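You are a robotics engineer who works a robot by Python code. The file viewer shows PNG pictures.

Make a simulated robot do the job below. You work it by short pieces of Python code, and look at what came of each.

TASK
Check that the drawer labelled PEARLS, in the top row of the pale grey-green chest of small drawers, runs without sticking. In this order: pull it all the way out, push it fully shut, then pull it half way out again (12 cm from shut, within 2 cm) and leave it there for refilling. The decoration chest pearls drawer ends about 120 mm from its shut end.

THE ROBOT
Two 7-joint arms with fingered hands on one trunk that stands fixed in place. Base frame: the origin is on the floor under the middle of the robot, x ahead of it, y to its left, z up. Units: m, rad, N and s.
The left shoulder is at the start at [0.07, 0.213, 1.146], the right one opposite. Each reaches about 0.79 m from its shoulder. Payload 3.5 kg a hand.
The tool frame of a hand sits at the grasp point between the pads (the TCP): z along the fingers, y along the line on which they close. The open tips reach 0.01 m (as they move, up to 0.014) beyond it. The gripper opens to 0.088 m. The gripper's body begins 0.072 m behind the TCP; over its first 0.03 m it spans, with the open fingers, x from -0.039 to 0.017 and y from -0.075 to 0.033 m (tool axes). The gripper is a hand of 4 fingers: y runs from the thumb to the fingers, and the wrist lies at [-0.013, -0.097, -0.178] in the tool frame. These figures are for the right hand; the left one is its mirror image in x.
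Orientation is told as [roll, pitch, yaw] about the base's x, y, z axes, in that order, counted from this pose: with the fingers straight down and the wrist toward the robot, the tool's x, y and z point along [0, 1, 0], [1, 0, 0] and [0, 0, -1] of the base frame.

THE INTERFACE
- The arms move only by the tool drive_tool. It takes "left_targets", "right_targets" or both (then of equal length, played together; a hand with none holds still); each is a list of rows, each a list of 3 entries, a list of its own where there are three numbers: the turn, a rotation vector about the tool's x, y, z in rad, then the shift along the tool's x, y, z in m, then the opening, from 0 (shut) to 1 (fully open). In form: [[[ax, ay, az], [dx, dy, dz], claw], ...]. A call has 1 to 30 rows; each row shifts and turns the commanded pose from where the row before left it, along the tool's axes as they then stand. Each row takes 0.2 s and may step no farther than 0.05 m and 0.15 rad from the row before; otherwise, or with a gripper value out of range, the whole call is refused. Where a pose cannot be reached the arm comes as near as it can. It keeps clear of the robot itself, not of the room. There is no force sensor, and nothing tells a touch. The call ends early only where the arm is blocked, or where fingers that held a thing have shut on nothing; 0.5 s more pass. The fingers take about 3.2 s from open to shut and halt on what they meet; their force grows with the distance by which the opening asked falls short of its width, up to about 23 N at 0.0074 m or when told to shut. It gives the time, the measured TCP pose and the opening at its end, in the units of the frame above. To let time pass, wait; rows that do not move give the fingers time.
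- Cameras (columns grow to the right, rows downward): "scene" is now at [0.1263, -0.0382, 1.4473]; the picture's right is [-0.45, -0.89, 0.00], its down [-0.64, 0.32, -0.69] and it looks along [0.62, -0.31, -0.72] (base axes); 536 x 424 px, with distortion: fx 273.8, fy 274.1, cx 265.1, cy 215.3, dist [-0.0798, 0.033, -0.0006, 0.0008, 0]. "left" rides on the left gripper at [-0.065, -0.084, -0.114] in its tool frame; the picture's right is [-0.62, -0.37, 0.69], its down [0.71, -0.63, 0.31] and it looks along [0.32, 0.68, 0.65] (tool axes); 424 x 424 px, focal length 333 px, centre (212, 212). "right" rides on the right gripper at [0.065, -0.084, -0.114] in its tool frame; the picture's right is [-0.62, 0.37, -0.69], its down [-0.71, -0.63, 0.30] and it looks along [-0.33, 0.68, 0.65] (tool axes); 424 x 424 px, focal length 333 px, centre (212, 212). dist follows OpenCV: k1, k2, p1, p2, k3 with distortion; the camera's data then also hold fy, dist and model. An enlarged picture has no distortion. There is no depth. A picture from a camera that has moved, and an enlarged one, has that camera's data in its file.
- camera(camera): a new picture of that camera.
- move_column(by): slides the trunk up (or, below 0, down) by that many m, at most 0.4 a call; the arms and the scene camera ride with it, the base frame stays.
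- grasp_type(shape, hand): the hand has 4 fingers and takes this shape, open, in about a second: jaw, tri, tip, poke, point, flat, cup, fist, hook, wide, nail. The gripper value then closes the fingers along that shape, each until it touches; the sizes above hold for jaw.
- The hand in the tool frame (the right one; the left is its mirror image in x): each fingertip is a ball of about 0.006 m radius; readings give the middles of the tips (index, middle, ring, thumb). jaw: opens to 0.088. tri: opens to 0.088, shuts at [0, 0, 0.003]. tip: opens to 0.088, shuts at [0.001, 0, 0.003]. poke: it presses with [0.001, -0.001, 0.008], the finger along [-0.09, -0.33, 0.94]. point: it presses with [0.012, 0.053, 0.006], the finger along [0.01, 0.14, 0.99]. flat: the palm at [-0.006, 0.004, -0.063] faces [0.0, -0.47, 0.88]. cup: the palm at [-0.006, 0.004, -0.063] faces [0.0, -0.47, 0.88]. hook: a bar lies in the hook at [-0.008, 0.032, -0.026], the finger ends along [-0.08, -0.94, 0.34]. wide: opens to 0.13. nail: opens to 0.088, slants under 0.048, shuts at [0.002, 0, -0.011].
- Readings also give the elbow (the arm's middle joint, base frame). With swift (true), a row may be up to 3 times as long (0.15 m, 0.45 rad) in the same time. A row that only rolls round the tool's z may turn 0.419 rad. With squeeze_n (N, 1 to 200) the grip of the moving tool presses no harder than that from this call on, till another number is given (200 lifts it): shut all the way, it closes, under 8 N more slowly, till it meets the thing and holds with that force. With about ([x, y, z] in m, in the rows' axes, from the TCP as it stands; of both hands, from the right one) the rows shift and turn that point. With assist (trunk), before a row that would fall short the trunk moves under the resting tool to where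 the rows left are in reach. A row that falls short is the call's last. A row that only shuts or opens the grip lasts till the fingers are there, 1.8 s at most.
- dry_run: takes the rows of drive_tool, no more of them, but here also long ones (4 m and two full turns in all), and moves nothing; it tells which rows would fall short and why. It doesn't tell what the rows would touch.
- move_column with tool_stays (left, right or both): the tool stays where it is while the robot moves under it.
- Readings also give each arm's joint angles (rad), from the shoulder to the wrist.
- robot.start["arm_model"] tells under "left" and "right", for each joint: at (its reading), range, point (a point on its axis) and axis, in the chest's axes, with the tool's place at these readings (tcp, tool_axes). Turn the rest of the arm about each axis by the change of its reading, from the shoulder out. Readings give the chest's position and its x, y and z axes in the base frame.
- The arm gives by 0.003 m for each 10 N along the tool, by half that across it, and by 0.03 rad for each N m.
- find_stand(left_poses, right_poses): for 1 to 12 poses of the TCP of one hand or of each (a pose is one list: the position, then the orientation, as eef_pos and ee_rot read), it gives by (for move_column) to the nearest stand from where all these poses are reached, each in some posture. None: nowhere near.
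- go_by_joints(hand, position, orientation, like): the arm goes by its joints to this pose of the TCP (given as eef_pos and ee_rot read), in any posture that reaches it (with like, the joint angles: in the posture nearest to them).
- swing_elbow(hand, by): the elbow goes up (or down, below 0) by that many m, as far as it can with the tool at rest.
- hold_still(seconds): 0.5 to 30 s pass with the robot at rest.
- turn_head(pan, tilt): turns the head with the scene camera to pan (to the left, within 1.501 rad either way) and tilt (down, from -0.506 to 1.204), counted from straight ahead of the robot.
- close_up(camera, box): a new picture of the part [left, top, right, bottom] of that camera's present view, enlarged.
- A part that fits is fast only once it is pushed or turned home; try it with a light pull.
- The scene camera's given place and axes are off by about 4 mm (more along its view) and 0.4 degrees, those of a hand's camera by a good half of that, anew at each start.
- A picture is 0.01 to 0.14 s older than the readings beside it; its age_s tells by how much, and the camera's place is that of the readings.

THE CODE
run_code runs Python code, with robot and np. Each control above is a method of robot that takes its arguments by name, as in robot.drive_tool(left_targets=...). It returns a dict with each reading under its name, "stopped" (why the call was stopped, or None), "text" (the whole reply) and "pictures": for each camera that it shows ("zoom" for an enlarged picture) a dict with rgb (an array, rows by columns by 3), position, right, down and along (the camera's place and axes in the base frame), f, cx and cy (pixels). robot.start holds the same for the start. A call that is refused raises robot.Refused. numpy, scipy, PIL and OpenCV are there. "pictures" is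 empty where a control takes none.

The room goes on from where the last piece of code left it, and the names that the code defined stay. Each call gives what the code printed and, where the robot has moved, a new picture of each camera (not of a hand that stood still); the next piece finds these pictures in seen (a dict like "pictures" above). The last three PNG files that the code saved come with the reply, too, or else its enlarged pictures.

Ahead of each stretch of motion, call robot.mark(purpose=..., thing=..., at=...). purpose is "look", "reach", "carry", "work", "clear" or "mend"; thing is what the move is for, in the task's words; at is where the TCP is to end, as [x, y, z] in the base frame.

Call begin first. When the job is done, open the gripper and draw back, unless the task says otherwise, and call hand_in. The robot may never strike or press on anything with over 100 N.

Request:
begin()

```text
The code runs in /workdir/runs/start0.
time: 0.0
left_eef_pos: [0.5603, 0.0545, 1.2579]
left_ee_rot: [0.001, 0.002, 0.0]
left_opening: 0.0877
left_shape: jaw
left_fingertips: [[-0.0045, 0.0488, 0.0018], [0.0086, 0.0493, 0.0022], [0.0232, 0.0498, -0.0003], [-0.0002, -0.049, 0.0008]]
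left_joint angles: [2.735, -0.063, 0.656, 1.159, 0.843, -0.826, -0.279]
left_elbow: [0.2092, 0.1775, 1.4069]
right_eef_pos: [0.4043, -0.4049, 1.2898]
right_ee_rot: [0.002, 0.002, 0.001]
right_opening: 0.0876
right_shape: jaw
right_fingertips: [[0.0048, 0.049, 0.0017], [-0.009, 0.0502, 0.0024], [-0.0227, 0.0495, 0.0], [0.0002, -0.0499, 0.0007]]
right_joint angles: [2.964, -0.03, -1.143, 1.443, -1.286, -0.789, 0.208]
right_elbow: [0.1331, -0.2338, 1.4371]
trunk travel left (down, up): [-0.709, 0.131]
chest position: [0.0022, -0.0017, 1.1461]
chest axes: [[1.0, -0.0002, -0.0024], [0.0002, 1.0, 0.001], [0.0024, -0.001, 1.0]]
head pan, tilt: [-0.466, 0.801]
at 0 s; pictures: scene, right, left
```

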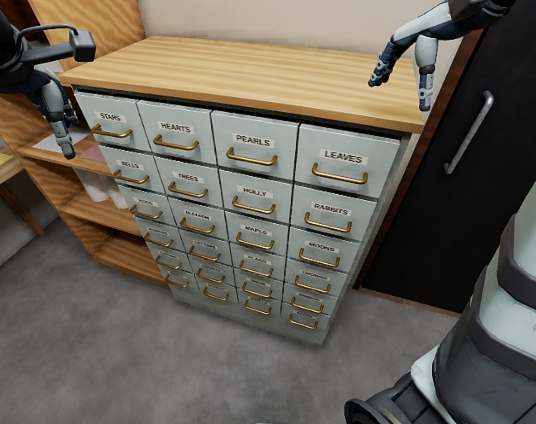

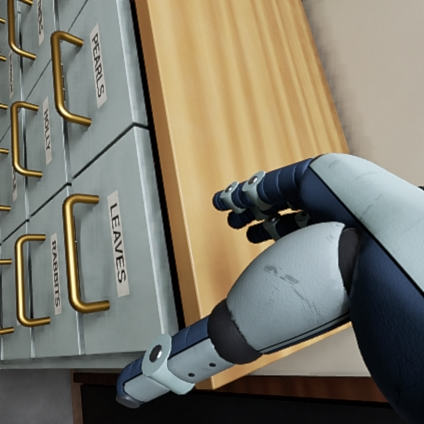

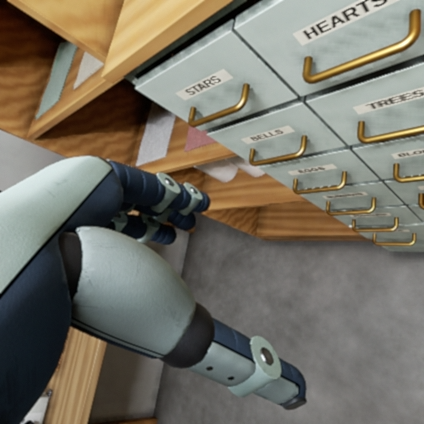

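```python
import json
from PIL import Image
S=robot.start
print(S.keys())
for k,p in S['pictures'].items():
    print(k,{a:b for a,b in p.items() if a!='rgb'})
print(json.dumps(S['arm_model'],default=str))
z1=robot.close_up(camera='scene',box=[200,105,310,192])
z2=robot.close_up(camera='right',box=[10,0,170,160])
z3=robot.close_up(camera='scene',box=[50,20,450,360])
for i,z in enumerate([z1,z2,z3]):
    p=z['pictures']['zoom']
    print({a:b for a,b in p.items() if a!='rgb'},p['rgb'].shape)
```

```text
dict_keys(['stopped', 'text', 'time', 'left_eef_pos', 'left_ee_rot', 'left_opening', 'left_shape', 'left_fingertips', 'left_joint angles', 'left_elbow', 'right_eef_pos', 'right_ee_rot', 'right_opening', 'right_shape', 'right_fingertips', 'right_joint angles', 'right_elbow', 'trunk travel left (down, up)', 'chest position', 'chest axes', 'head pan, tilt', 'pictures', 'arm_model'])
scene {'position': array([ 0.1263, -0.0382,  1.4473]), 'right': array([-4.496e-01, -8.932e-01,  2.000e-04]), 'down': array([-0.6427,  0.3234, -0.6945]), 'along': array([ 0.6203, -0.3124, -0.7195]), 'f': 273.8, 'cx': 265.1, 'cy': 215.3, 'fy': 274.1, 'dist': array([-0.0798,  0.033 , -0.0006,  0.0008,  0.    ]), 'model': 'radial', 'age_s': 0.033}
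right {'position': array([ 0.3201, -0.3392,  1.4054]), 'right': array([ 0.3692, -0.6203,  0.6921]), 'down': array([-0.6309, -0.7141, -0.3033]), 'along': array([ 0.6823, -0.3248, -0.655 ]), 'f': 332.9, 'cx': 212.0, 'cy': 212.0, 'age_s': 0.016}
left {'position': array([ 0.4764, -0.0108,  1.3709]), 'right': array([-0.3708, -0.6186, -0.6927]), 'down': array([-0.6308,  0.7152, -0.301 ]), 'along': array([ 0.6816,  0.3254, -0.6554]), 'f': 332.9, 'cx': 212.0, 'cy': 212.0, 'age_s': 0.033}
{"left": {"at": [2.73493, -0.06213, 0.65677, 1.15977, 0.84299, -0.82537, -0.2789], "range": [[-1.15192, 2.96706], [-0.40143, 2.56563], [-2.56563, 2.56563], [0.03491, 2.51327], [-1.46608, 1.46608], [-2.00713, 2.00713], [-3.00197, 3.00197]], "point": [[0.0672, 0.1466, 0.0002], [0.0672, 0.2141, 0.0001], [0.102, 0.2087, 0.0813], [0.2037, 0.1784, 0.2609], [0.3855, 0.0546, 0.3003], [0.4558, 0.0692, 0.2921], [0.4891, 0.0691, 0.2483]], "axis": [[0.0, -1.0, 0.001], [-0.9194, 0.0004, 0.3933], [-0.3926, 0.0611, -0.9177], [0.5807, 0.7902, -0.1958], [0.0749, 0.1877, 0.9794], [0.219, -0.9613, 0.1674], [-0.6048, 0.0009, 0.7964]], "slides": [false, false, false, false, false, false, false], "tcp": [0.5534, 0.0564, 0.1146], "tool_axes": [[0.0002, 1.0, -0.001], [1.0, -0.0002, 0.0037], [0.0037, -0.001, -1.0]]}, "right": {"at": [2.96409, -0.02915, -1.14354, 1.44269, -1.28701, -0.78906, 0.20735], "range": [[-1.15192, 2.96706], [-0.40143, 2.56563], [-2.56563, 2.56563], [0.03491, 2.51327], [-1.46608, 1.46608], [-2.00713, 2.00713], [-3.00197, 3.00197]], "point": [[0.0672, -0.1442, 0.0005], [0.0672, -0.2117, 0.0005], [0.0826, -0.209, 0.0877], [0.1305, -0.2291, 0.2897], [0.2296, -0.4239, 0.336], [0.3004, -0.4134, 0.3258], [0.3337, -0.4134, 0.282]], "axis": [[0.0, -1.0, 0.001], [0.9847, -0.0002, -0.1742], [0.1741, 0.0302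, 0.9843], [0.8941, 0.4141, -0.1709], [-0.12, -0.1462, -0.982], [0.164, -0.9784, 0.1256], [0.6046, -0.0009, -0.7965]], "slides": [false, false, false, false, false, false, false], "tcp": [0.398, -0.401, 0.1483], "tool_axes": [[-0.0001, 1.0, -0.0012], [1.0, 0.0001, 0.0035], [0.0035, -0.0012, -1.0]]}}
{'position': array([ 0.1263, -0.0382,  1.4473]), 'right': array([-4.496e-01, -8.932e-01,  2.000e-04]), 'down': array([-0.6427,  0.3234, -0.6945]), 'along': array([ 0.6203, -0.3124, -0.7195]), 'f': 1300.8, 'cx': 317.1, 'cy': 531.8, 'age_s': 0.033} (421, 536, 3)
{'position': array([ 0.3201, -0.3392,  1.4054]), 'right': array([ 0.3692, -0.6203,  0.6921]), 'down': array([-0.6309, -0.7141, -0.3033]), 'along': array([ 0.6823, -0.3248, -0.655 ]), 'f': 882.2, 'cx': 535.3, 'cy': 561.8, 'age_s': 0.016} (424, 424, 3)
{'position': array([ 0.1263, -0.0382,  1.4473]), 'right': array([-4.496e-01, -8.932e-01,  2.000e-04]), 'down': array([-0.6427,  0.3234, -0.6945]), 'along': array([ 0.6203, -0.3124, -0.7195]), 'f': 323.0, 'cx': 287.3, 'cy': 241.6, 'age_s': 0.033} (421, 536, 3)
at 0 s; pictures: 002_zoom.png, 003_zoom.png, 004_zoom.png
```

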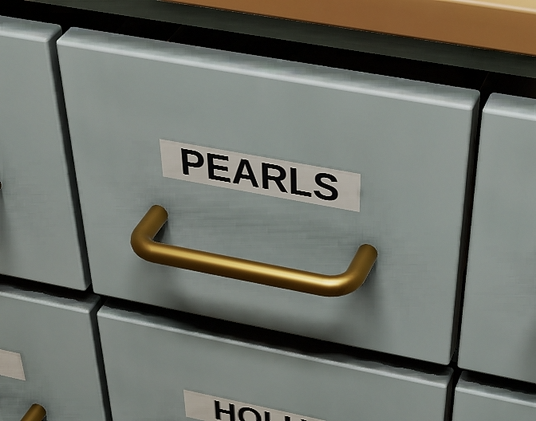

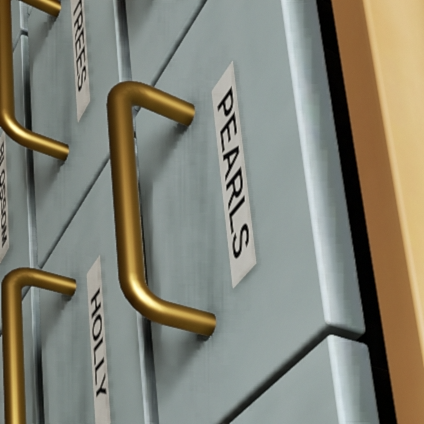

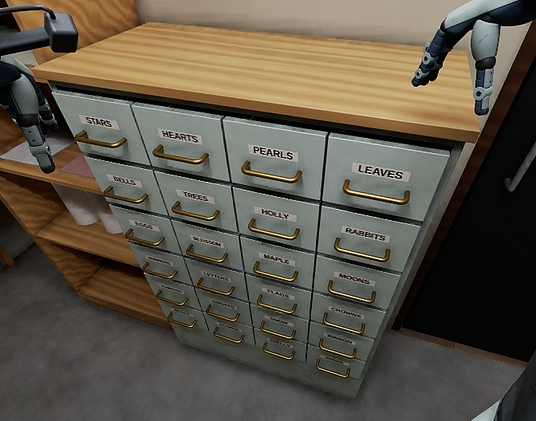

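```python
np.set_printoptions(precision=4,suppress=True)
def ray(p,u,v):
    d=p['along']+p['right']*(u-p['cx'])/p['f']+p['down']*(v-p['cy'])/p['f']
    return np.array(p['position']),d/np.linalg.norm(d)
def tri(*rays):
    A=np.zeros((3,3));b=np.zeros(3)
    for o,d in rays:
        M=np.eye(3)-np.outer(d,d);A+=M;b+=M@o
    x=np.linalg.solve(A,b)
    return x,[round(float(np.linalg.norm(np.cross(x-o,d))),4) for o,d in rays]
def proj(p,X):
    d=np.array(X)-p['position'];z=d@p['along']
    return np.array([p['cx']+p['f']*(d@p['right'])/z,p['cy']+p['f']*(d@p['down'])/z])
P1=z1['pictures']['zoom'];P2=z2['pictures']['zoom'];P3=z3['pictures']['zoom']
pts={'footL':((159,213),(190,114)),'footR':((368,252),(211,324)),'labTL':((160,139),(233,61)),'labBL':((163,176),(211,94)),'labTR':((361,173),(256,261)),'labBR':((360,212),(233,289)),'cornL':((141,245),(122,94)),'cornR':((340,287),(137,298)),'TR':((480,92),(362,334))}
for k,(a,b) in pts.items(): print(k,*tri(ray(P1,*a),ray(P2,*b)))
z4=robot.close_up(camera='scene',box=[290,115,410,210])
z5=robot.close_up(camera='right',box=[30,170,190,330])
z6=robot.close_up(camera='scene',box=[70,80,220,190])
```

```text
footL [ 0.6731 -0.2239  1.0871] [0.0006, 0.0006]
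footR [ 0.5962 -0.3024  1.0861] [0.0003, 0.0003]
labTL [ 0.6699 -0.227   1.129 ] [0.0007, 0.0007]
labBL [ 0.6702 -0.2272  1.1081] [0.0001, 0.0001]
labTR [ 0.5986 -0.2983  1.1295] [0.0007, 0.0007]
labBR [ 0.5993 -0.2989  1.1079] [0.0005, 0.0005]
cornL [ 0.6485 -0.2051  1.0874] [0.0004, 0.0004]
cornR [ 0.5774 -0.2775  1.085 ] [0.0, 0.0]
TR [ 0.5766 -0.3455  1.1683] [0.0004, 0.0004]
at 0 s; pictures: 005_zoom.png, 006_zoom.png, 007_zoom.png
```

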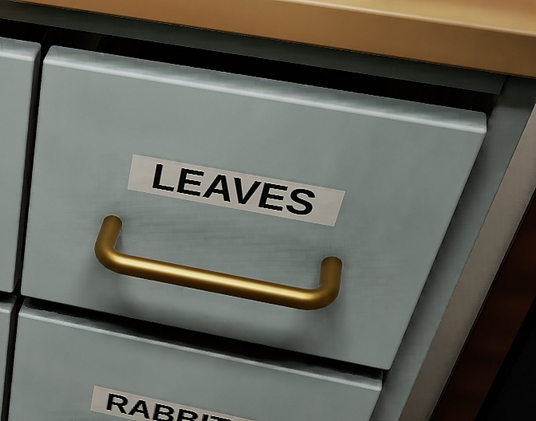

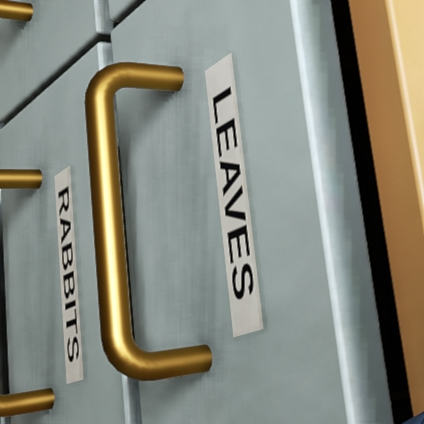

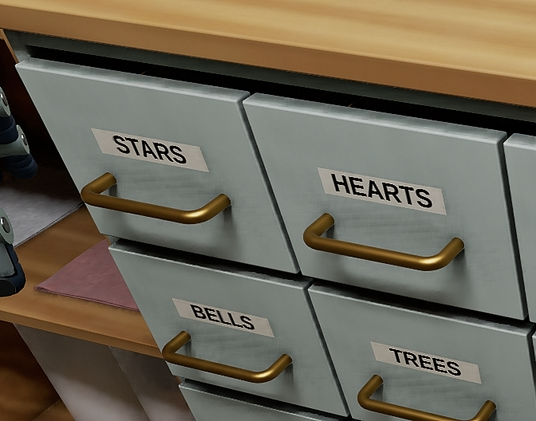

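```python
z7=robot.close_up(camera='left',box=[160,0,424,264])
```

```text
at 0 s; pictures: 008_zoom.png
```

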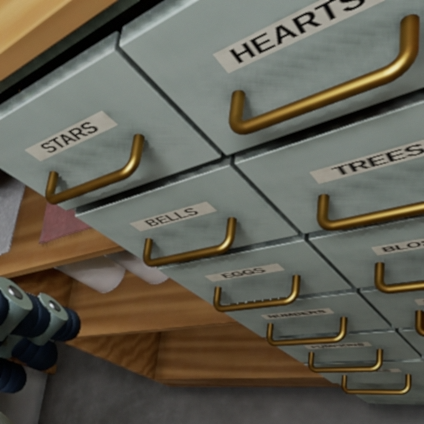

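```python
P4,P5,P6,P7=[z['pictures']['zoom'] for z in (z4,z5,z6,z7)]
res={}
for k,(a,b) in pts.items(): res['P'+k]=tri(ray(P1,*a),ray(P2,*b))
for k,(a,b) in {'footL':((113,222),(180,78)),'footR':((332,263),(208,359)),'labTL':((133,154),(231,52)),'labBL':((128,190),(205,70)),'labTR':((345,191),(263,329)),'labBR':((336,227),(233,336)),'cornL':((106,260),(104,79)),'cornR':((322,300),(123,362))}.items():
    res['L'+k]=tri(ray(P4,*a),ray(P5,*b))
for k,(a,b) in {'SfootL':((108,179),(54,175)),'SfootR':((224,201),(139,138)),'SlabTL':((91,128),(25,150)),'SlabBL':((102,154),(40,161)),'SlabTR':((199,146),(102,111)),'SlabBR':((209,172),(117,124)),'HfootL':((327,220),(238,95)),'HfootR':((457,245),(410,20)),'HlabTL':((318,168),(212,55)),'HlabBL':((324,194),(229,73))}.items():
    res[k]=tri(ray(P6,*a),ray(P7,*b))
for k,v in res.items(): print(k,*v)
L=np.array([v[0] for k,v in res.items() if 'lab' in k])
c=L.mean(0);u,s,vt=np.linalg.svd(L[:,:2]-c[:2]);print(vt,s,np.degrees(np.arctan2(vt[0,1],vt[0,0])))
for pre in 'PLS':
    L=np.array([v[0] for k,v in res.items() if 'lab' in k and k[0]==pre]);c=L.mean(0);u,s,vt=np.linalg.svd(L[:,:2]-c[:2]);print(pre,c,np.degrees(np.arctan2(vt[0,1],vt[0,0])))
# single cam: intersect with z plane
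def onz(r,z):
    o,d=r;return o+d*(z-o[2])/d[2]
a=onz(ray(P6,91,128),1.129);b=onz(ray(P4,345,191),1.129);print(a,b,np.degrees(np.arctan2(*(a-b)[[1,0]])))
a=onz(ray(P2,233,61),1.129);b=onz(ray(P5,263,329),1.129);print(a,b,np.degrees(np.arctan2(*(a-b)[[1,0]])))
a=onz(ray(P7,54,175),1.087);b=onz(ray(P7,410,20),1.087);print(a,b,np.degrees(np.arctan2(*(a-b)[[1,0]])))
```

```text
PfootL [ 0.6731 -0.2239  1.0871] [0.0006, 0.0006]
PfootR [ 0.5962 -0.3024  1.0861] [0.0003, 0.0003]
PlabTL [ 0.6699 -0.227   1.129 ] [0.0007, 0.0007]
PlabBL [ 0.6702 -0.2272  1.1081] [0.0001, 0.0001]
PlabTR [ 0.5986 -0.2983  1.1295] [0.0007, 0.0007]
PlabBR [ 0.5993 -0.2989  1.1079] [0.0005, 0.0005]
PcornL [ 0.6485 -0.2051  1.0874] [0.0004, 0.0004]
PcornR [ 0.5774 -0.2775  1.085 ] [0.0, 0.0]
PTR [ 0.5766 -0.3455  1.1683] [0.0004, 0.0004]
LfootL [ 0.531  -0.3703  1.0847] [0.0001, 0.0001]
LfootR [ 0.4528 -0.4508  1.0831] [0.0012, 0.0012]
LlabTL [ 0.5274 -0.3728  1.1269] [0.0002, 0.0002]
LlabBL [ 0.5272 -0.373   1.1062] [0.0005, 0.0005]
LlabTR [ 0.4559 -0.4465  1.1254] [0.0009, 0.0009]
LlabBR [ 0.455  -0.4462  1.1057] [0.0001, 0.0001]
LcornL [ 0.5076 -0.3504  1.0829] [0.0001, 0.0001]
LcornR [ 0.4315 -0.4251  1.0844] [0.0009, 0.0009]
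SfootL [0.9741 0.0667 1.0804] [0.0009, 0.0009]
SfootR [ 0.891  -0.0139  1.0822] [0.0015, 0.0015]
SlabTL [0.9782 0.0628 1.1207] [0.0003, 0.0003]
SlabBL [0.9866 0.0646 1.0959] [0.0005, 0.0005]
SlabTR [ 0.8919 -0.0112  1.1273] [0.001, 0.001]
SlabBR [ 0.9005 -0.0109  1.1028] [0.0013, 0.0013]
HfootL [ 0.8164 -0.0805  1.0874] [0.0022, 0.0022]
HfootR [ 0.7346 -0.1579  1.0902] [0.003, 0.003]
HlabTL [ 0.8171 -0.0848  1.1275] [0.0016, 0.0016]
HlabBL [ 0.8104 -0.0837  1.111 ] [0.0024, 0.0024]
[[ 0.7165  0.6976]
 [ 0.6976 -0.7165]] [0.9499 0.0156] 44.23307136200242
P [ 0.6345 -0.2629  1.1186] -134.84980394430553
L [ 0.4914 -0.4096  1.116 ] -134.34130657520942
S [0.9393 0.0263 1.1117] -139.2162387325309
[0.9567 0.0605 1.129 ] [ 0.4531 -0.4417  1.129 ] 44.92136699976707
[ 0.671  -0.2267  1.129 ] [ 0.4534 -0.4455  1.129 ] 45.161347376679366
[0.9626 0.064  1.087 ] [ 0.7398 -0.1629  1.087 ] 45.538220659235094
at 0 s; pictures: none, as the robot has not moved
```

```python
from scipy.spatial.transform import Rotation as Rot, Slerp
ang=np.radians(45.1)
tdir=np.array([np.cos(ang),np.sin(ang),0]); n=np.array([np.sin(ang),-np.cos(ang),0]); up=np.array([0,0,1.])
# bar axis = intersection of two planes
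def plane(p,a,b):
    o,d1=ray(p,*a);_,d2=ray(p,*b);m=np.cross(d1,d2);m/=np.linalg.norm(m);return m,m@o
m1,c1=plane(P1,(170,255.5),(315,284));m2,c2=plane(P2,(121,125),(131.5,270))
F0=np.array([0.6346,-0.2630,1.0866])
H0=np.linalg.solve(np.array([m1,m2,tdir]),[c1,c2,tdir@F0]);print('bar mid',H0,'standoff',(F0-H0)@n,'dir',np.cross(m1,m2)/np.linalg.norm(np.cross(m1,m2)))
print('diam',27/P2['f']*((H0-P2['position'])@P2['along']),22/P1['f']*((H0-P1['position'])@P1['along']))
R0=np.array([[0,1,0],[1,0,0],[0,0,-1.]]).T
def Rof(rpy): return Rot.from_euler('xyz',rpy).as_matrix()@R0
def rows_from(p0,Rs,poses):
    rows=[];p=np.array(p0,float);R=Rs
    for (q,Q,g) in poses:
        rows.append([Rot.from_matrix(R.T@Q).as_rotvec().tolist(),(R.T@(q-p)).tolist(),float(g)]);p=q;R=Q
    return rows
pL=np.array(S['left_eef_pos']);RL=Rof(S['left_ee_rot'])
yaw=np.arctan2(n[1],n[0])
for th in (60,70,80,90):
    rpy=[0,-np.radians(th),yaw];Q=Rof(rpy)
    poses=[(H0-0.08*n,Q,.5),(H0,Q,.5),(H0-0.12*n,Q,.5),(H0-0.27*n,Q,.5),(H0+0.005*n,Q,.5),(H0-0.12*n,Q,.5),(H0-0.2*n,Q,.5)]
    r=robot.dry_run(left_targets=rows_from(pL,RL,poses));print(th,Q[:,2],r['text'])
    print(robot.find_stand(left_poses=[list(p[0])+rpy for p in poses])['text'])
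```

```text
bar mid [ 0.6121 -0.2406  1.0853] standoff 0.031762299802644944 dir [0.7047 0.7095 0.0052]
diam 0.011533813744905825 0.01057066467356198
60 [ 0.6134 -0.6113 -0.5   ] every row is in reach
left fingertips at the last pose, as now bent (base frame): [[0.484, -0.121, 1.127], [0.494, -0.112, 1.127], [0.502, -0.1, 1.129], [0.452, -0.082, 1.041]]
by: 0.0
70 [ 0.6656 -0.6633 -0.342 ] every row is in reach
left fingertips at the last pose, as now bent (base frame): [[0.478, -0.116, 1.131], [0.489, -0.107, 1.131], [0.497, -0.095, 1.132], [0.457, -0.088, 1.038]]
by: -0.1
80 [ 0.6976 -0.6951 -0.1736] every row is in reach
left fingertips at the last pose, as now bent (base frame): [[0.472, -0.11, 1.133], [0.483, -0.101, 1.134], [0.491, -0.089, 1.135], [0.463, -0.094, 1.036]]
by: -0.1
90 [ 0.7083 -0.7059 -0.    ] left hand would fall short: row 1 (row 1: the arm would meet the robot's body; short by 0.059 m and 0.332 rad; another posture of the arm reaches the last pose; with assist the robot looks for a place from which the rows are in reach)
left fingertips at the last pose, as now bent (base frame): [[0.466, -0.104, 1.134], [0.477, -0.095, 1.135], [0.485, -0.083, 1.135], [0.469, -0.1, 1.035]]
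by: -0.1
at 0 s; pictures: scene
```

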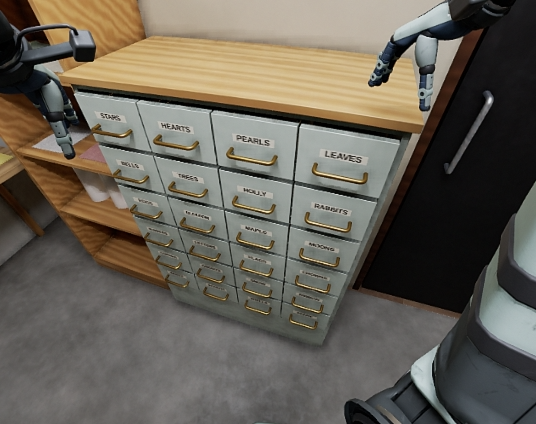

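```python
AM=S['arm_model']['left'];CP=np.array(S['chest position']);CA=np.array(S['chest axes']).T
def fk(q):
    R=np.eye(3);t=np.zeros(3);ps=[];ax=[]
    for i in range(7):
        a=np.array(AM['axis'][i]);a/=np.linalg.norm(a);p=np.array(AM['point'][i])
        ps.append(CP+CA@(R@p+t));ax.append(CA@R@a)
        Ri=Rot.from_rotvec(a*(q[i]-AM['at'][i])).as_matrix()
        t=R@(p-Ri@p)+t;R=R@Ri
    return CP+CA@(R@np.array(AM['tcp'])+t),CA@R@np.array(AM['tool_axes']).T,np.array(ps),np.array(ax)
rng_=np.array(AM['range'])
def ik(q,p,Q):
    q=q.copy()
    for it in range(60):
        x,R,ps,ax=fk(q);e=np.r_[p-x,Rot.from_matrix(Q@R.T).as_rotvec()]
        J=np.r_[np.cross(ax,x-ps).T,ax.T]
        q=np.clip(q+J.T@np.linalg.solve(J@J.T+1e-4*np.eye(6),e),rng_[:,0],rng_[:,1])
    return q,np.linalg.norm(e)
def ease(N):
    s=np.linspace(0,1,N+1)[1:];return 0.5*s+0.5*(3*s**2-2*s**3)
def approach(Q,pre,N=15,g=0.5):
    sl=Slerp([0,1],Rot.from_matrix([RL,Q]))
    c1=pL+np.array([-0.03,-0.03,-0.08]);c2=pre-0.07*n
    out=[]
    for s in ease(N):
        p=(1-s)**3*pL+3*s*(1-s)**2*c1+3*s*s*(1-s)*c2+s**3*pre
        out.append((p,sl(min(s,1)).as_matrix(),1+(g-1)*s))
    return out
for th in (60,70,78):
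    Q=Rof([0,-np.radians(th),yaw]);q=np.array(AM['at']);print(th)
    ap=approach(Q,H0-0.06*n)
    for p,R,g in ap: q,e=ik(q,p,R)
    print(q,round(e,4),fk(q)[2][3])
    for d in list(np.linspace(0.06,0,4))+list(np.linspace(0,0.27,10)):
        q,e=ik(q,H0-d*n,Q)
        if round(d,3) in (0,0.12,0.24,0.27): print(round(d,3),q,round(e,4),fk(q)[2][3])
    rr=rows_from(pL,RL,ap+[(H0+0.008*n,Q,.5),(H0-0.27*n,Q,.5),(H0+0.02*n,Q,.5),(H0-0.22*n,Q,.5)])
    print(max(np.linalg.norm(r[0]) for r in rr[:15]),max(np.linalg.norm(r[1]) for r in rr[:15]))
    print(robot.dry_run(left_targets=rr)['text'])
```

```text
60
[ 2.2251 -0.3098  0.4495  1.5754 -0.5148  0.9578 -0.5844] 0.0 [0.3052 0.1104 1.2943]
0.0 [ 2.0703 -0.3656  0.4996  1.2371 -0.3618  0.7781 -0.5117] 0.0 [0.3191 0.0939 1.2536]
0.0 [ 2.0703 -0.3656  0.4996  1.2371 -0.3618  0.7781 -0.5117] 0.0 [0.3191 0.0939 1.2536]
0.12 [ 2.3577 -0.3423  0.3094  1.8422 -0.8058  1.1163 -0.6991] 0.0 [0.2831 0.105  1.3215]
0.24 [ 2.0017  0.2208  0.5276  2.3246 -1.4661  0.8862 -2.0744] 0.0 [0.3444 0.2627 1.2451]
0.27 [ 1.8781  0.374   0.6159  2.4551 -1.4661  0.8078 -2.3096] 0.0 [0.3442 0.3046 1.2087]
0.10720087329493641 0.03129552783890251
every row is in reach
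left fingertips at the last pose, as now bent (base frame): [[0.469, -0.107, 1.127], [0.48, -0.098, 1.127], [0.488, -0.086, 1.128], [0.437, -0.068, 1.041]]
70
[ 2.1178 -0.4014  0.2904  1.4866 -0.8199  1.1598 -0.7376] 0.0002 [0.3131 0.0894 1.2622]
0.0 [ 1.9497 -0.3959  0.4091  1.15   -0.5771  0.9469 -0.6474] 0.0 [0.3281 0.0879 1.2206]
0.0 [ 1.9497 -0.3959  0.4091  1.15   -0.5771  0.9469 -0.6474] 0.0 [0.3281 0.0879 1.2206]
0.12 [ 2.1214 -0.4014  0.1547  1.692  -1.4396  1.2468 -1.252 ] 0.0 [0.3144 0.0929 1.2631]
0.24 [ 1.6322  0.3705  0.79    2.2716 -1.4661  0.6404 -2.4162] 0.0 [0.3527 0.3    1.1433]
0.27 [ 1.5548  0.4665  0.8189  2.3988 -1.4661  0.5653 -2.5563] 0.0 [0.3422 0.3262 1.1221]
0.11872053149999731 0.03129552783890251
every row is in reach
left fingertips at the last pose, as now bent (base frame): [[0.464, -0.102, 1.131], [0.475, -0.093, 1.131], [0.483, -0.081, 1.132], [0.443, -0.074, 1.038]]
78
[ 1.9304 -0.4014  0.226   1.3201 -1.1723  1.209  -1.0752] 0.0001 [0.3312 0.091  1.2145]
0.0 [ 1.7772 -0.3883  0.3918  0.9869 -0.8125  0.9796 -0.8785] 0.0 [0.3381 0.0904 1.1752]
0.0 [ 1.7772 -0.3883  0.3918  0.9869 -0.8125  0.9796 -0.8785] 0.0 [0.3381 0.0904 1.1752]
0.12 [ 2.2528 -0.4014  0.4153  1.7805  0.6462  1.6889  0.6819] 0.2045 [0.2934 0.0863 1.294 ]
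0.24 [ 2.2136 -0.2169  0.6245  2.2391  0.841   2.0071  0.5221] 0.047 [0.3112 0.1323 1.298 ]
0.27 [ 2.3021 -0.296   0.5029  2.3585  0.5729  2.0071  0.4237] 0.1234 [0.2934 0.1129 1.3132]
0.12830636644753987 0.03129552783890251
every row is in reach
left fingertips at the last pose, as now bent (base frame): [[0.459, -0.097, 1.133], [0.47, -0.088, 1.134], [0.478, -0.076, 1.134], [0.448, -0.078, 1.036]]
at 0 s; pictures: scene
```

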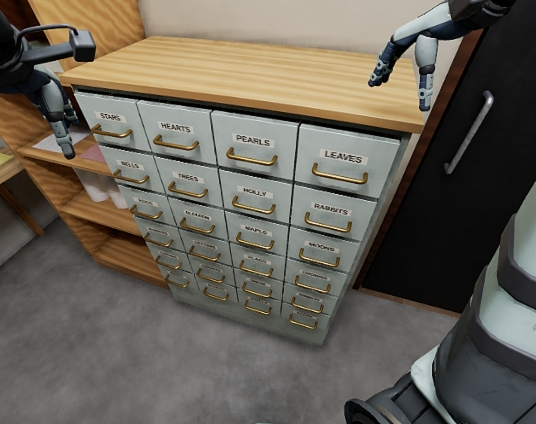

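```python
Q=Rof([0,-np.radians(62),yaw])
G=H0-0.006*tdir+0.003*Q[:,2]
def show(r):
    print(r['stopped'],'t',r['time'],'pos',r['left_eef_pos'],'rot',r['left_ee_rot'],'open',r['left_opening'])
    d=np.array(r['left_eef_pos'])-G
    print(' out',round(-d@n,4),'side',round(d@tdir,4),'up',round(d[2],4),'q',r['left_joint angles'],'elbow',r['left_elbow'],'chest',r['chest position'])
    print(' tips',r['left_fingertips'])
pre=G-0.05*n+0.012*up
robot.mark(purpose='reach',thing='handle of the PEARLS drawer',at=G.tolist())
ap=approach(Q,pre,N=15,g=0.42)
r=robot.drive_tool(left_targets=rows_from(pL,RL,ap));print(r['text']);show(r)
cmd=pre.copy()
```

```text
time: 4.2
left_eef_pos: [0.5732, -0.2106, 1.0974]
left_ee_rot: [0.008, -1.081, -0.788]
left_opening: 0.0349
left_shape: jaw
left_fingertips: [[-0.0051, 0.0243, 0.0043], [0.0096, 0.0243, 0.0033], [0.023, 0.0249, -0.0001], [0.0001, -0.0251, 0.003]]
left_joint angles: [2.218, -0.305, 0.496, 1.55, -0.494, 0.967, -0.609]
left_elbow: [0.304, 0.1096, 1.2937]
right_eef_pos: [0.4042, -0.4047, 1.29]
right_ee_rot: [0.002, 0.002, 0.001]
right_opening: 0.0875
right_shape: jaw
right_fingertips: [[0.0048, 0.049, 0.0017], [-0.009, 0.0502, 0.0024], [-0.0227, 0.0495, 0.0], [0.0002, -0.0499, 0.0007]]
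right_joint angles: [2.965, -0.03, -1.141, 1.442, -1.288, -0.792, 0.209]
right_elbow: [0.1354, -0.2329, 1.4305]
left joints allow a turn about the tool's z of: [0.0, -1.745]
trunk travel left (down, up): [-0.709, 0.131]
chest position: [0.0024, -0.0022, 1.146]
chest axes: [[1.0, 0.0, -0.0026], [0.0, 1.0, 0.0015], [0.0026, -0.0015, 1.0]]
head pan, tilt: [-0.466, 0.801]
None t 4.2 pos [0.5732, -0.2106, 1.0974] rot [0.008, -1.081, -0.788] open 0.0349
 out 0.0514 side -0.0002 up 0.0135 q [2.218, -0.305, 0.496, 1.55, -0.494, 0.967, -0.609] elbow [0.304, 0.1096, 1.2937] chest [0.0024, -0.0022, 1.146]
 tips [[-0.0051, 0.0243, 0.0043], [0.0096, 0.0243, 0.0033], [0.023, 0.0249, -0.0001], [0.0001, -0.0251, 0.003]]
at 4 s; pictures: scene, left
```

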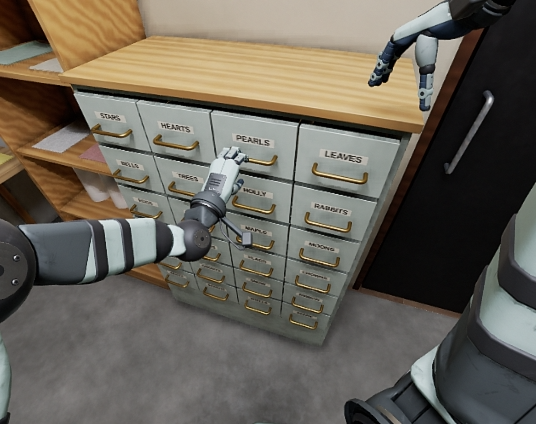

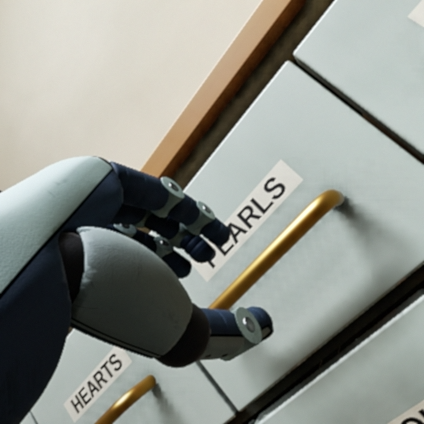

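```python
import cv2
zl=robot.close_up(camera='left',box=[160,130,380,350])['pictures']['zoom']
pr=robot.camera(camera='right')['pictures']['right']
def overlay(p,Xs,name,sc=2):
    im=cv2.resize(np.ascontiguousarray(p['rgb']),None,fx=sc,fy=sc,interpolation=cv2.INTER_CUBIC)
    for X in Xs:
        u=proj(p,X)*sc;cv2.circle(im,(int(round(u[0])),int(round(u[1]))),3,(255,0,0),-1)
    Image.fromarray(im).save(name)
Xs=[H0+s*tdir for s in np.linspace(-0.05,0.05,11)]+[res[k][0] for k in res if k.startswith('Plab') or k.startswith('Pfoot')]
overlay(zl,Xs,'a.png');overlay(pr,Xs,'b.png')
```

```text
at 4 s; pictures: a.png, b.png
```

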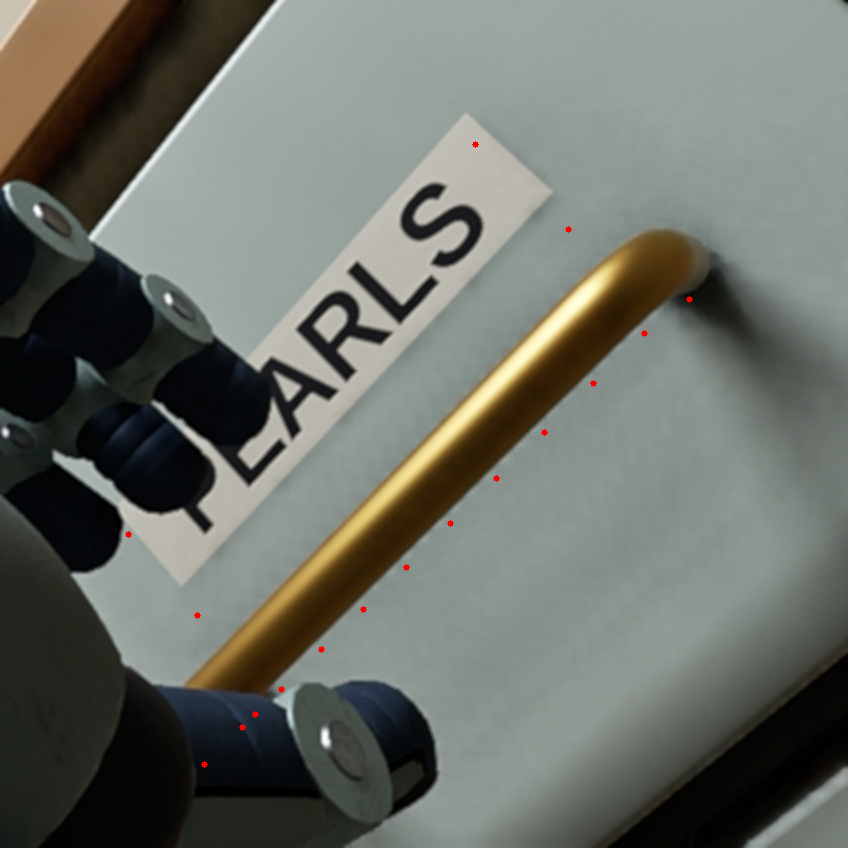

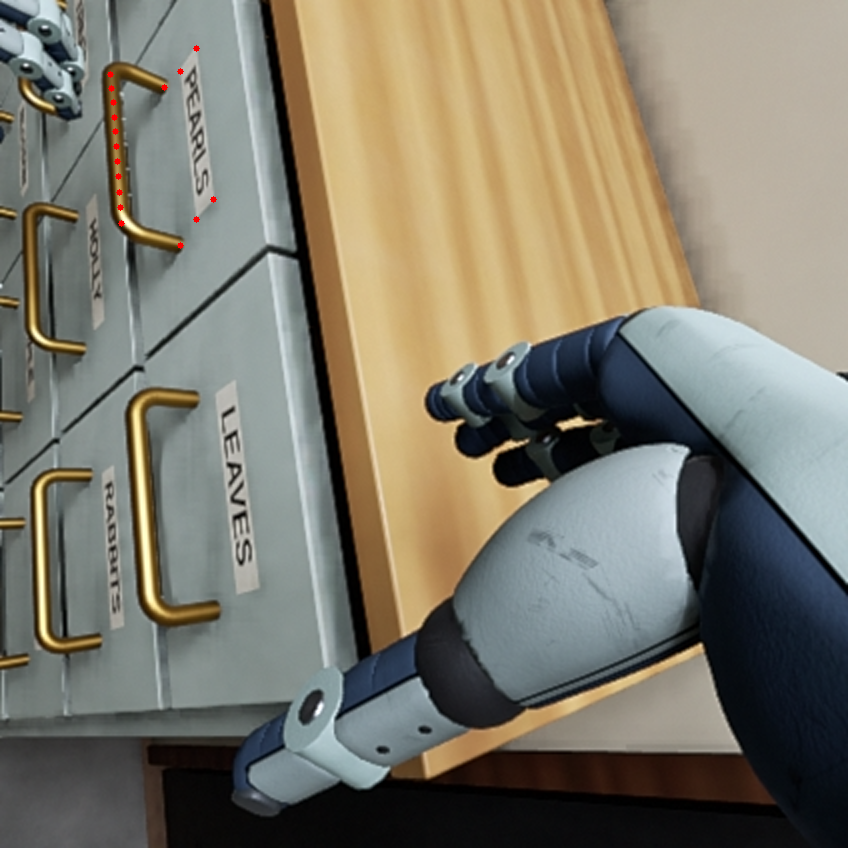

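```python
lp={'labTR':(466/2,112/2),'labBR':(554/2,191/2),'labBL':(183/2,586/2)}
for k,uv in lp.items():
    a,b=pts[k]
    print(k,'all',*tri(ray(P1,*a),ray(P2,*b),ray(zl,*uv)),'SL',*tri(ray(P1,*a),ray(zl,*uv)),'RL',*tri(ray(P2,*b),ray(zl,*uv)))
m3,c3=plane(zl,(260/2,657/2),(580/2,323/2))
for ms,cs in (([m1,m3],[c1,c3]),([m2,m3],[c2,c3]),([m1,m2,m3],[c1,c2,c3])):
    H=np.linalg.lstsq(np.array(ms+[tdir]),cs+[tdir@F0],rcond=None)[0];print(H,(H-H0)@n)
pl=seen['left']
Rm=Rof(r['left_ee_rot']);tips=[np.array(r['left_eef_pos'])+Rm@np.array(t) for t in r['left_fingertips']]
overlay(zl,tips,'a.png')
zs=robot.close_up(camera='scene',box=[200,120,300,200])['pictures']['zoom'];overlay(zs,tips,'b.png')
zr=robot.close_up(camera='right',box=[0,0,140,140])['pictures']['zoom'];overlay(zr,tips,'c.png')
```

```text
labTR all [ 0.5946 -0.2978  1.1329] [0.0019, 0.0014, 0.001] SL [ 0.5919 -0.2958  1.1328] [0.0006, 0.0006] RL [ 0.5949 -0.2988  1.1339] [0.0002, 0.0002]
labBR all [ 0.5946 -0.2981  1.1123] [0.0022, 0.0015, 0.0012] SL [ 0.5913 -0.2954  1.1127] [0.0006, 0.0006] RL [ 0.5949 -0.2994  1.1135] [0.0002, 0.0002]
labBL all [ 0.6654 -0.2271  1.1121] [0.0019, 0.0015, 0.0012] SL [ 0.6627 -0.2256  1.1128] [0.001, 0.001] RL [ 0.6651 -0.2281  1.1128] [0.0009, 0.0009]
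[ 0.6067 -0.2352  1.091 ] -0.0076140562830741415
[ 0.6102 -0.2387  1.0915] -0.0026373267658894874
[ 0.6096 -0.238   1.0904] -0.0036207916350976
at 4 s; pictures: a.png, b.png, c.png
```

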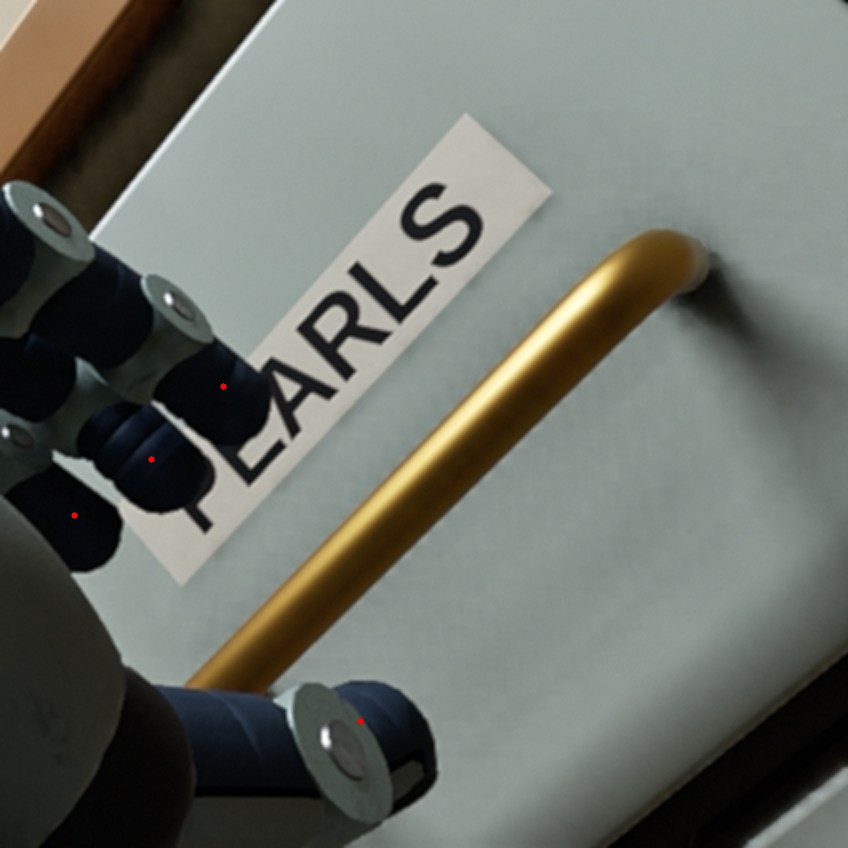

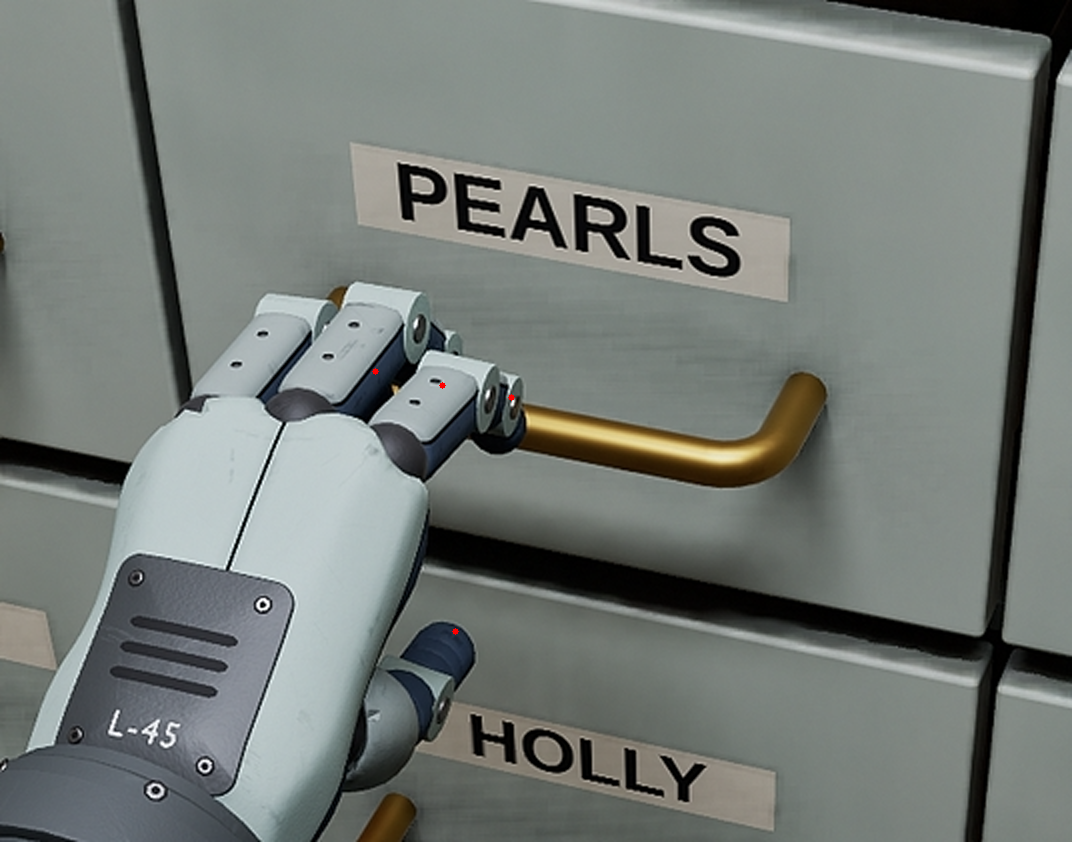

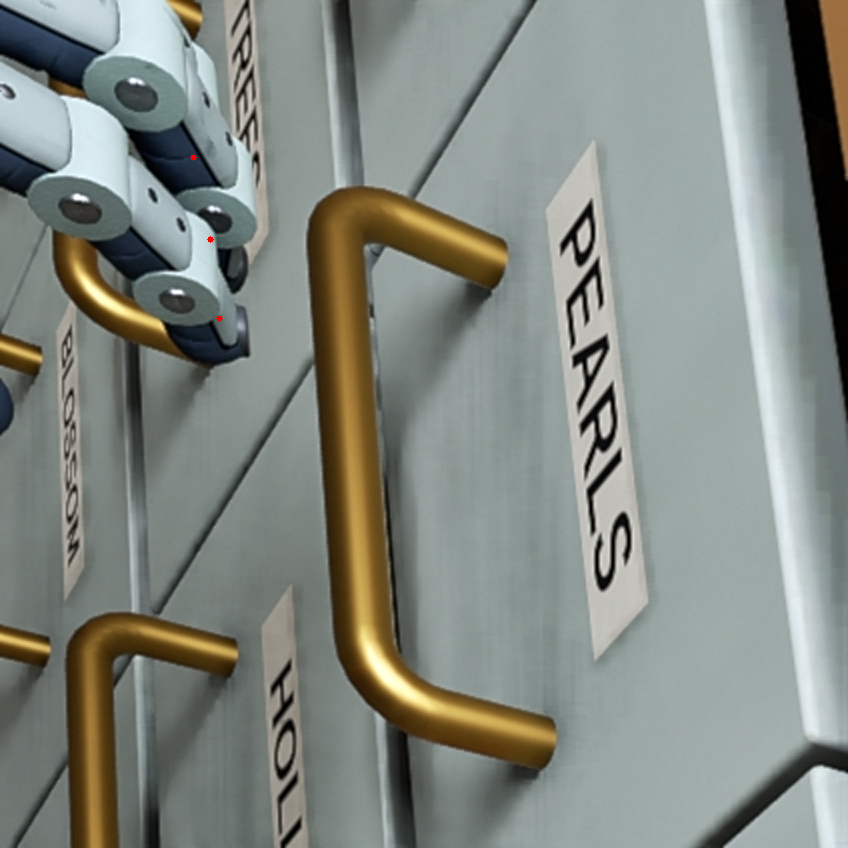

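```python
H=np.array([0.6096,-0.2380,1.0905])-0.002*tdir
G=H-0.006*tdir+0.003*Q[:,2]
robot.mark(purpose='reach',thing='handle of the PEARLS drawer',at=G.tolist())
poses=[(cmd+(G-cmd)*s,Q,0.42 if s<0.8 else 0.36) for s in ease(5)]+[(G,Q,0.0)]
r=robot.drive_tool(left_targets=rows_from(cmd,Q,poses));show(r);cmd=G.copy()
zr=robot.close_up(camera='right',box=[0,0,140,140])['pictures']['zoom']
zl=robot.close_up(camera='left',box=[120,180,320,380])['pictures']['zoom']
```

```text
None t 7.6 pos [0.6052, -0.2468, 1.0849] rot [0.011, -1.074, -0.792] open 0.0029
 out -0.0004 side -0.0013 up -0.0042 q [2.012, -0.29, 0.627, 1.279, -0.424, 0.798, -0.738] elbow [0.3312, 0.1131, 1.242] chest [0.0036, -0.0039, 1.145]
 tips [[-0.001, 0.0068, 0.0019], [0.0088, 0.0044, 0.0014], [0.0223, 0.0082, -0.0009], [0.0002, -0.001, 0.0]]
at 8 s; pictures: scene, left, 029_zoom.png, 030_zoom.png
```

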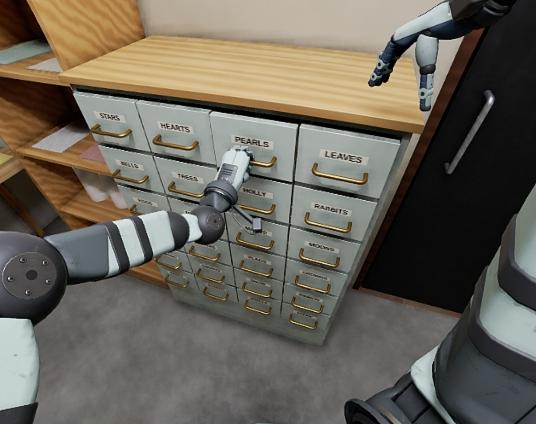

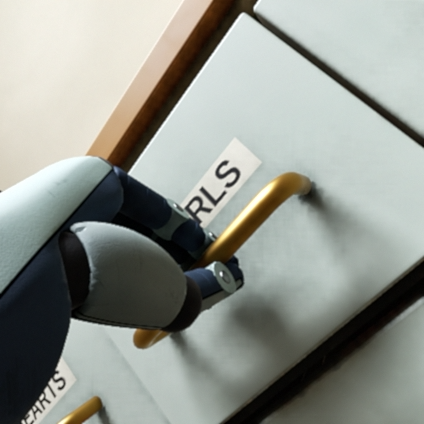

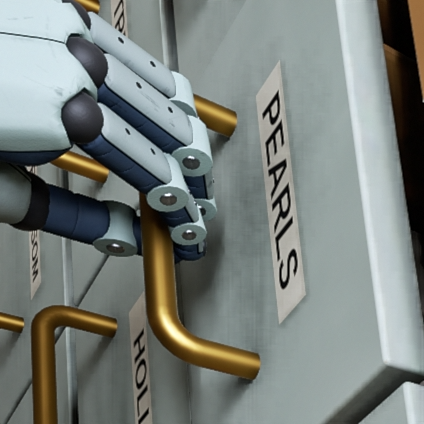

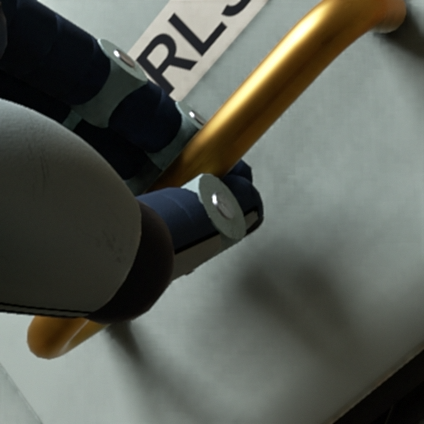

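```python
ZT=1.1335;ZB=1.1128
ref={k:onz(ray(P2,*pts[k][1]),ZT if k[3]=='T' else ZB) for k in ('labTL','labBL','labTR','labBR')}
for k,uv in {'labTL':(279,60),'labBL':(257,94),'labTR':(304,293),'labBR':(279,325)}.items():
    d=onz(ray(zr,*uv),ZT if k[3]=='T' else ZB)-ref[k];print(k,-d@n,d@tdir)
ma,ca=plane(zr,(156,230),(161,310));mb,cb=plane(zl,(215,147),(310,38))
B=np.linalg.solve(np.array([ma,mb,tdir]),[ca,cb,tdir@G]);print(B,-(B-H)@n,Rof(r['left_ee_rot']).T@(B-np.array(r['left_eef_pos'])))
print(r['text'])
```

```text
labTL 0.005791667958551071 -0.00044320789087698404
labBL 0.004439617564555558 0.0025396588631222787
labTR 0.006114412212698869 -0.0009057968921957948
labBR 0.00573610336928717 -0.00041451889058379915
[ 0.6006 -0.2403  1.0917] 0.0047537049587621245 [ 0.0014  0.0023 -0.0102]
time: 7.6
left_eef_pos: [0.6052, -0.2468, 1.0849]
left_ee_rot: [0.011, -1.074, -0.792]
left_opening: 0.0029
left_shape: jaw
left_fingertips: [[-0.001, 0.0068, 0.0019], [0.0088, 0.0044, 0.0014], [0.0223, 0.0082, -0.0009], [0.0002, -0.001, 0.0]]
left_joint angles: [2.012, -0.29, 0.627, 1.279, -0.424, 0.798, -0.738]
left_elbow: [0.3312, 0.1131, 1.242]
right_eef_pos: [0.4053, -0.4044, 1.2901]
right_ee_rot: [0.002, 0.004, 0.001]
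right_opening: 0.0875
right_shape: jaw
right_fingertips: [[0.0048, 0.049, 0.0017], [-0.009, 0.0502, 0.0024], [-0.0227, 0.0495, 0.0], [0.0002, -0.0499, 0.0007]]
right_joint angles: [2.967, -0.033, -1.145, 1.447, -1.29, -0.791, 0.209]
right_elbow: [0.1337, -0.2293, 1.4364]
left joints allow a turn about the tool's z of: [0.349, -1.571]
trunk travel left (down, up): [-0.709, 0.131]
chest position: [0.0036, -0.0039, 1.145]
chest axes: [[1.0, -0.0001, -0.0042], [0.0001, 1.0, 0.0025], [0.0042, -0.0025, 1.0]]
head pan, tilt: [-0.466, 0.801]
at 8 s; pictures: none, as the robot has not moved
```

```python
G1=G-0.003*up-0.0005*tdir
def smooth(N):
    s=np.linspace(0,1,N+1)[1:];return 0.2*s+0.8*(3*s**2-2*s**3)
def slide(out,N,g=0.0,prof=smooth):
    global cmd
    T=G1-out*n
    r=robot.drive_tool(left_targets=rows_from(cmd,Q,[(cmd+(T-cmd)*s,Q,g) for s in prof(N)]));cmd=T.copy();show(r);return r
robot.mark(purpose='work',thing='PEARLS drawer, pull it all the way out',at=(G1-0.24*n).tolist())
r=slide(0.228,15)
zs=robot.close_up(camera='scene',box=[130,90,330,270])['pictures']['zoom']
```

```text
None t 11.0 pos [0.444, -0.0849, 1.085] rot [0.001, -1.078, -0.784] open 0.0016
 out 0.228 side -0.0004 up -0.0041 q [1.897, 0.237, 0.639, 2.3, -1.463, 0.878, -2.192] elbow [0.3516, 0.2649, 1.2173] chest [0.0058, -0.001, 1.1452]
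 tips [[-0.0046, 0.005, 0.0023], [0.009, 0.0016, 0.0005], [0.0224, 0.0072, -0.0009], [-0.0007, -0.0011, 0.0014]]
at 11 s; pictures: scene, left, 033_zoom.png
```

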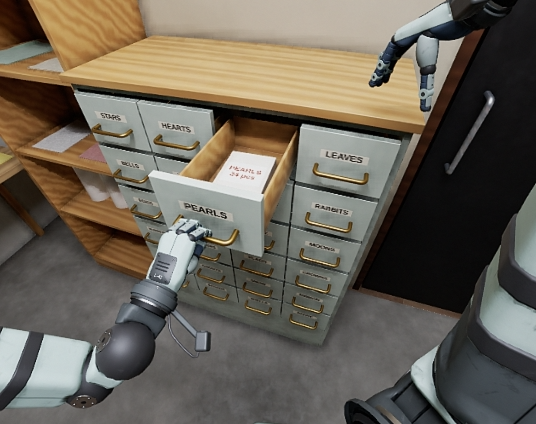

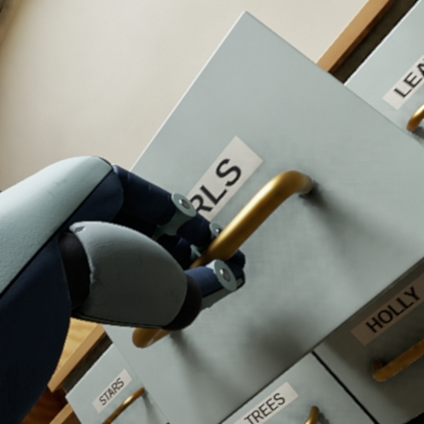

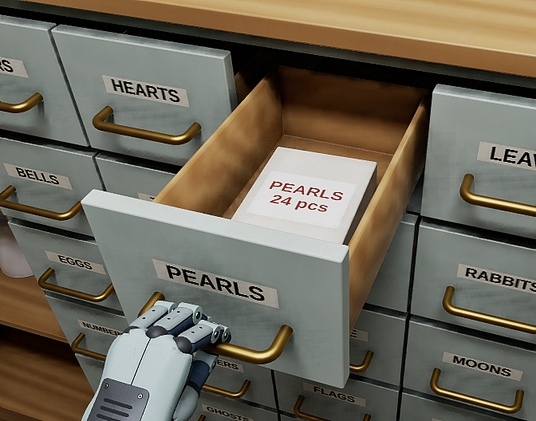

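```python
refS={k:onz(ray(P1,*pts[k][0]),1.131 if k[3]=='T' else 1.110) for k in ('labTL','labBL','labTR','labBR')}
def meas(p,uvs):
    for k,uv in uvs.items():
        d=onz(ray(p,*uv),1.131 if k[3]=='T' else 1.110)-refS[k];print(k,round(-d@n,4),round(d@tdir,4))
meas(zs,{'labTL':(152,260),'labBL':(158,278),'labTR':(277,289),'labBR':(279,308)})
za=robot.close_up(camera='scene',box=[170,110,330,260])['pictures']['zoom']
ra=robot.camera(camera='right')['pictures']['right']
r=slide(0.242,4,prof=ease)
zb=robot.close_up(camera='scene',box=[170,110,330,260])['pictures']['zoom']
rb=robot.camera(camera='right')['pictures']['right']
Image.fromarray(np.hstack([za['rgb'],zb['rgb']])).save('a.png');Image.fromarray(np.hstack([ra['rgb'],rb['rgb']])).save('b.png');print(za['rgb'].shape)
```

```text
labTL 0.2368 0.0009
labBL 0.2366 0.0012
labTR 0.2361 0.0009
labBR 0.2358 0.0015
None t 12.3 pos [0.4401, -0.0805, 1.0845] rot [0.004, -1.077, -0.787] open 0.0009
 out 0.2339 side -0.0001 up -0.0046 q [1.794, 0.346, 0.75, 2.353, -1.382, 0.838, -2.297] elbow [0.3526, 0.2921, 1.1898] chest [0.007, -0.0045, 1.1466]
 tips [[-0.0037, 0.0054, 0.0021], [0.0092, 0.0031, 0.0012], [0.0233, 0.008, -0.0005], [-0.0008, -0.0002, 0.0013]]
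(421, 536, 3)
at 12 s; pictures: scene, left, a.png, b.png
```

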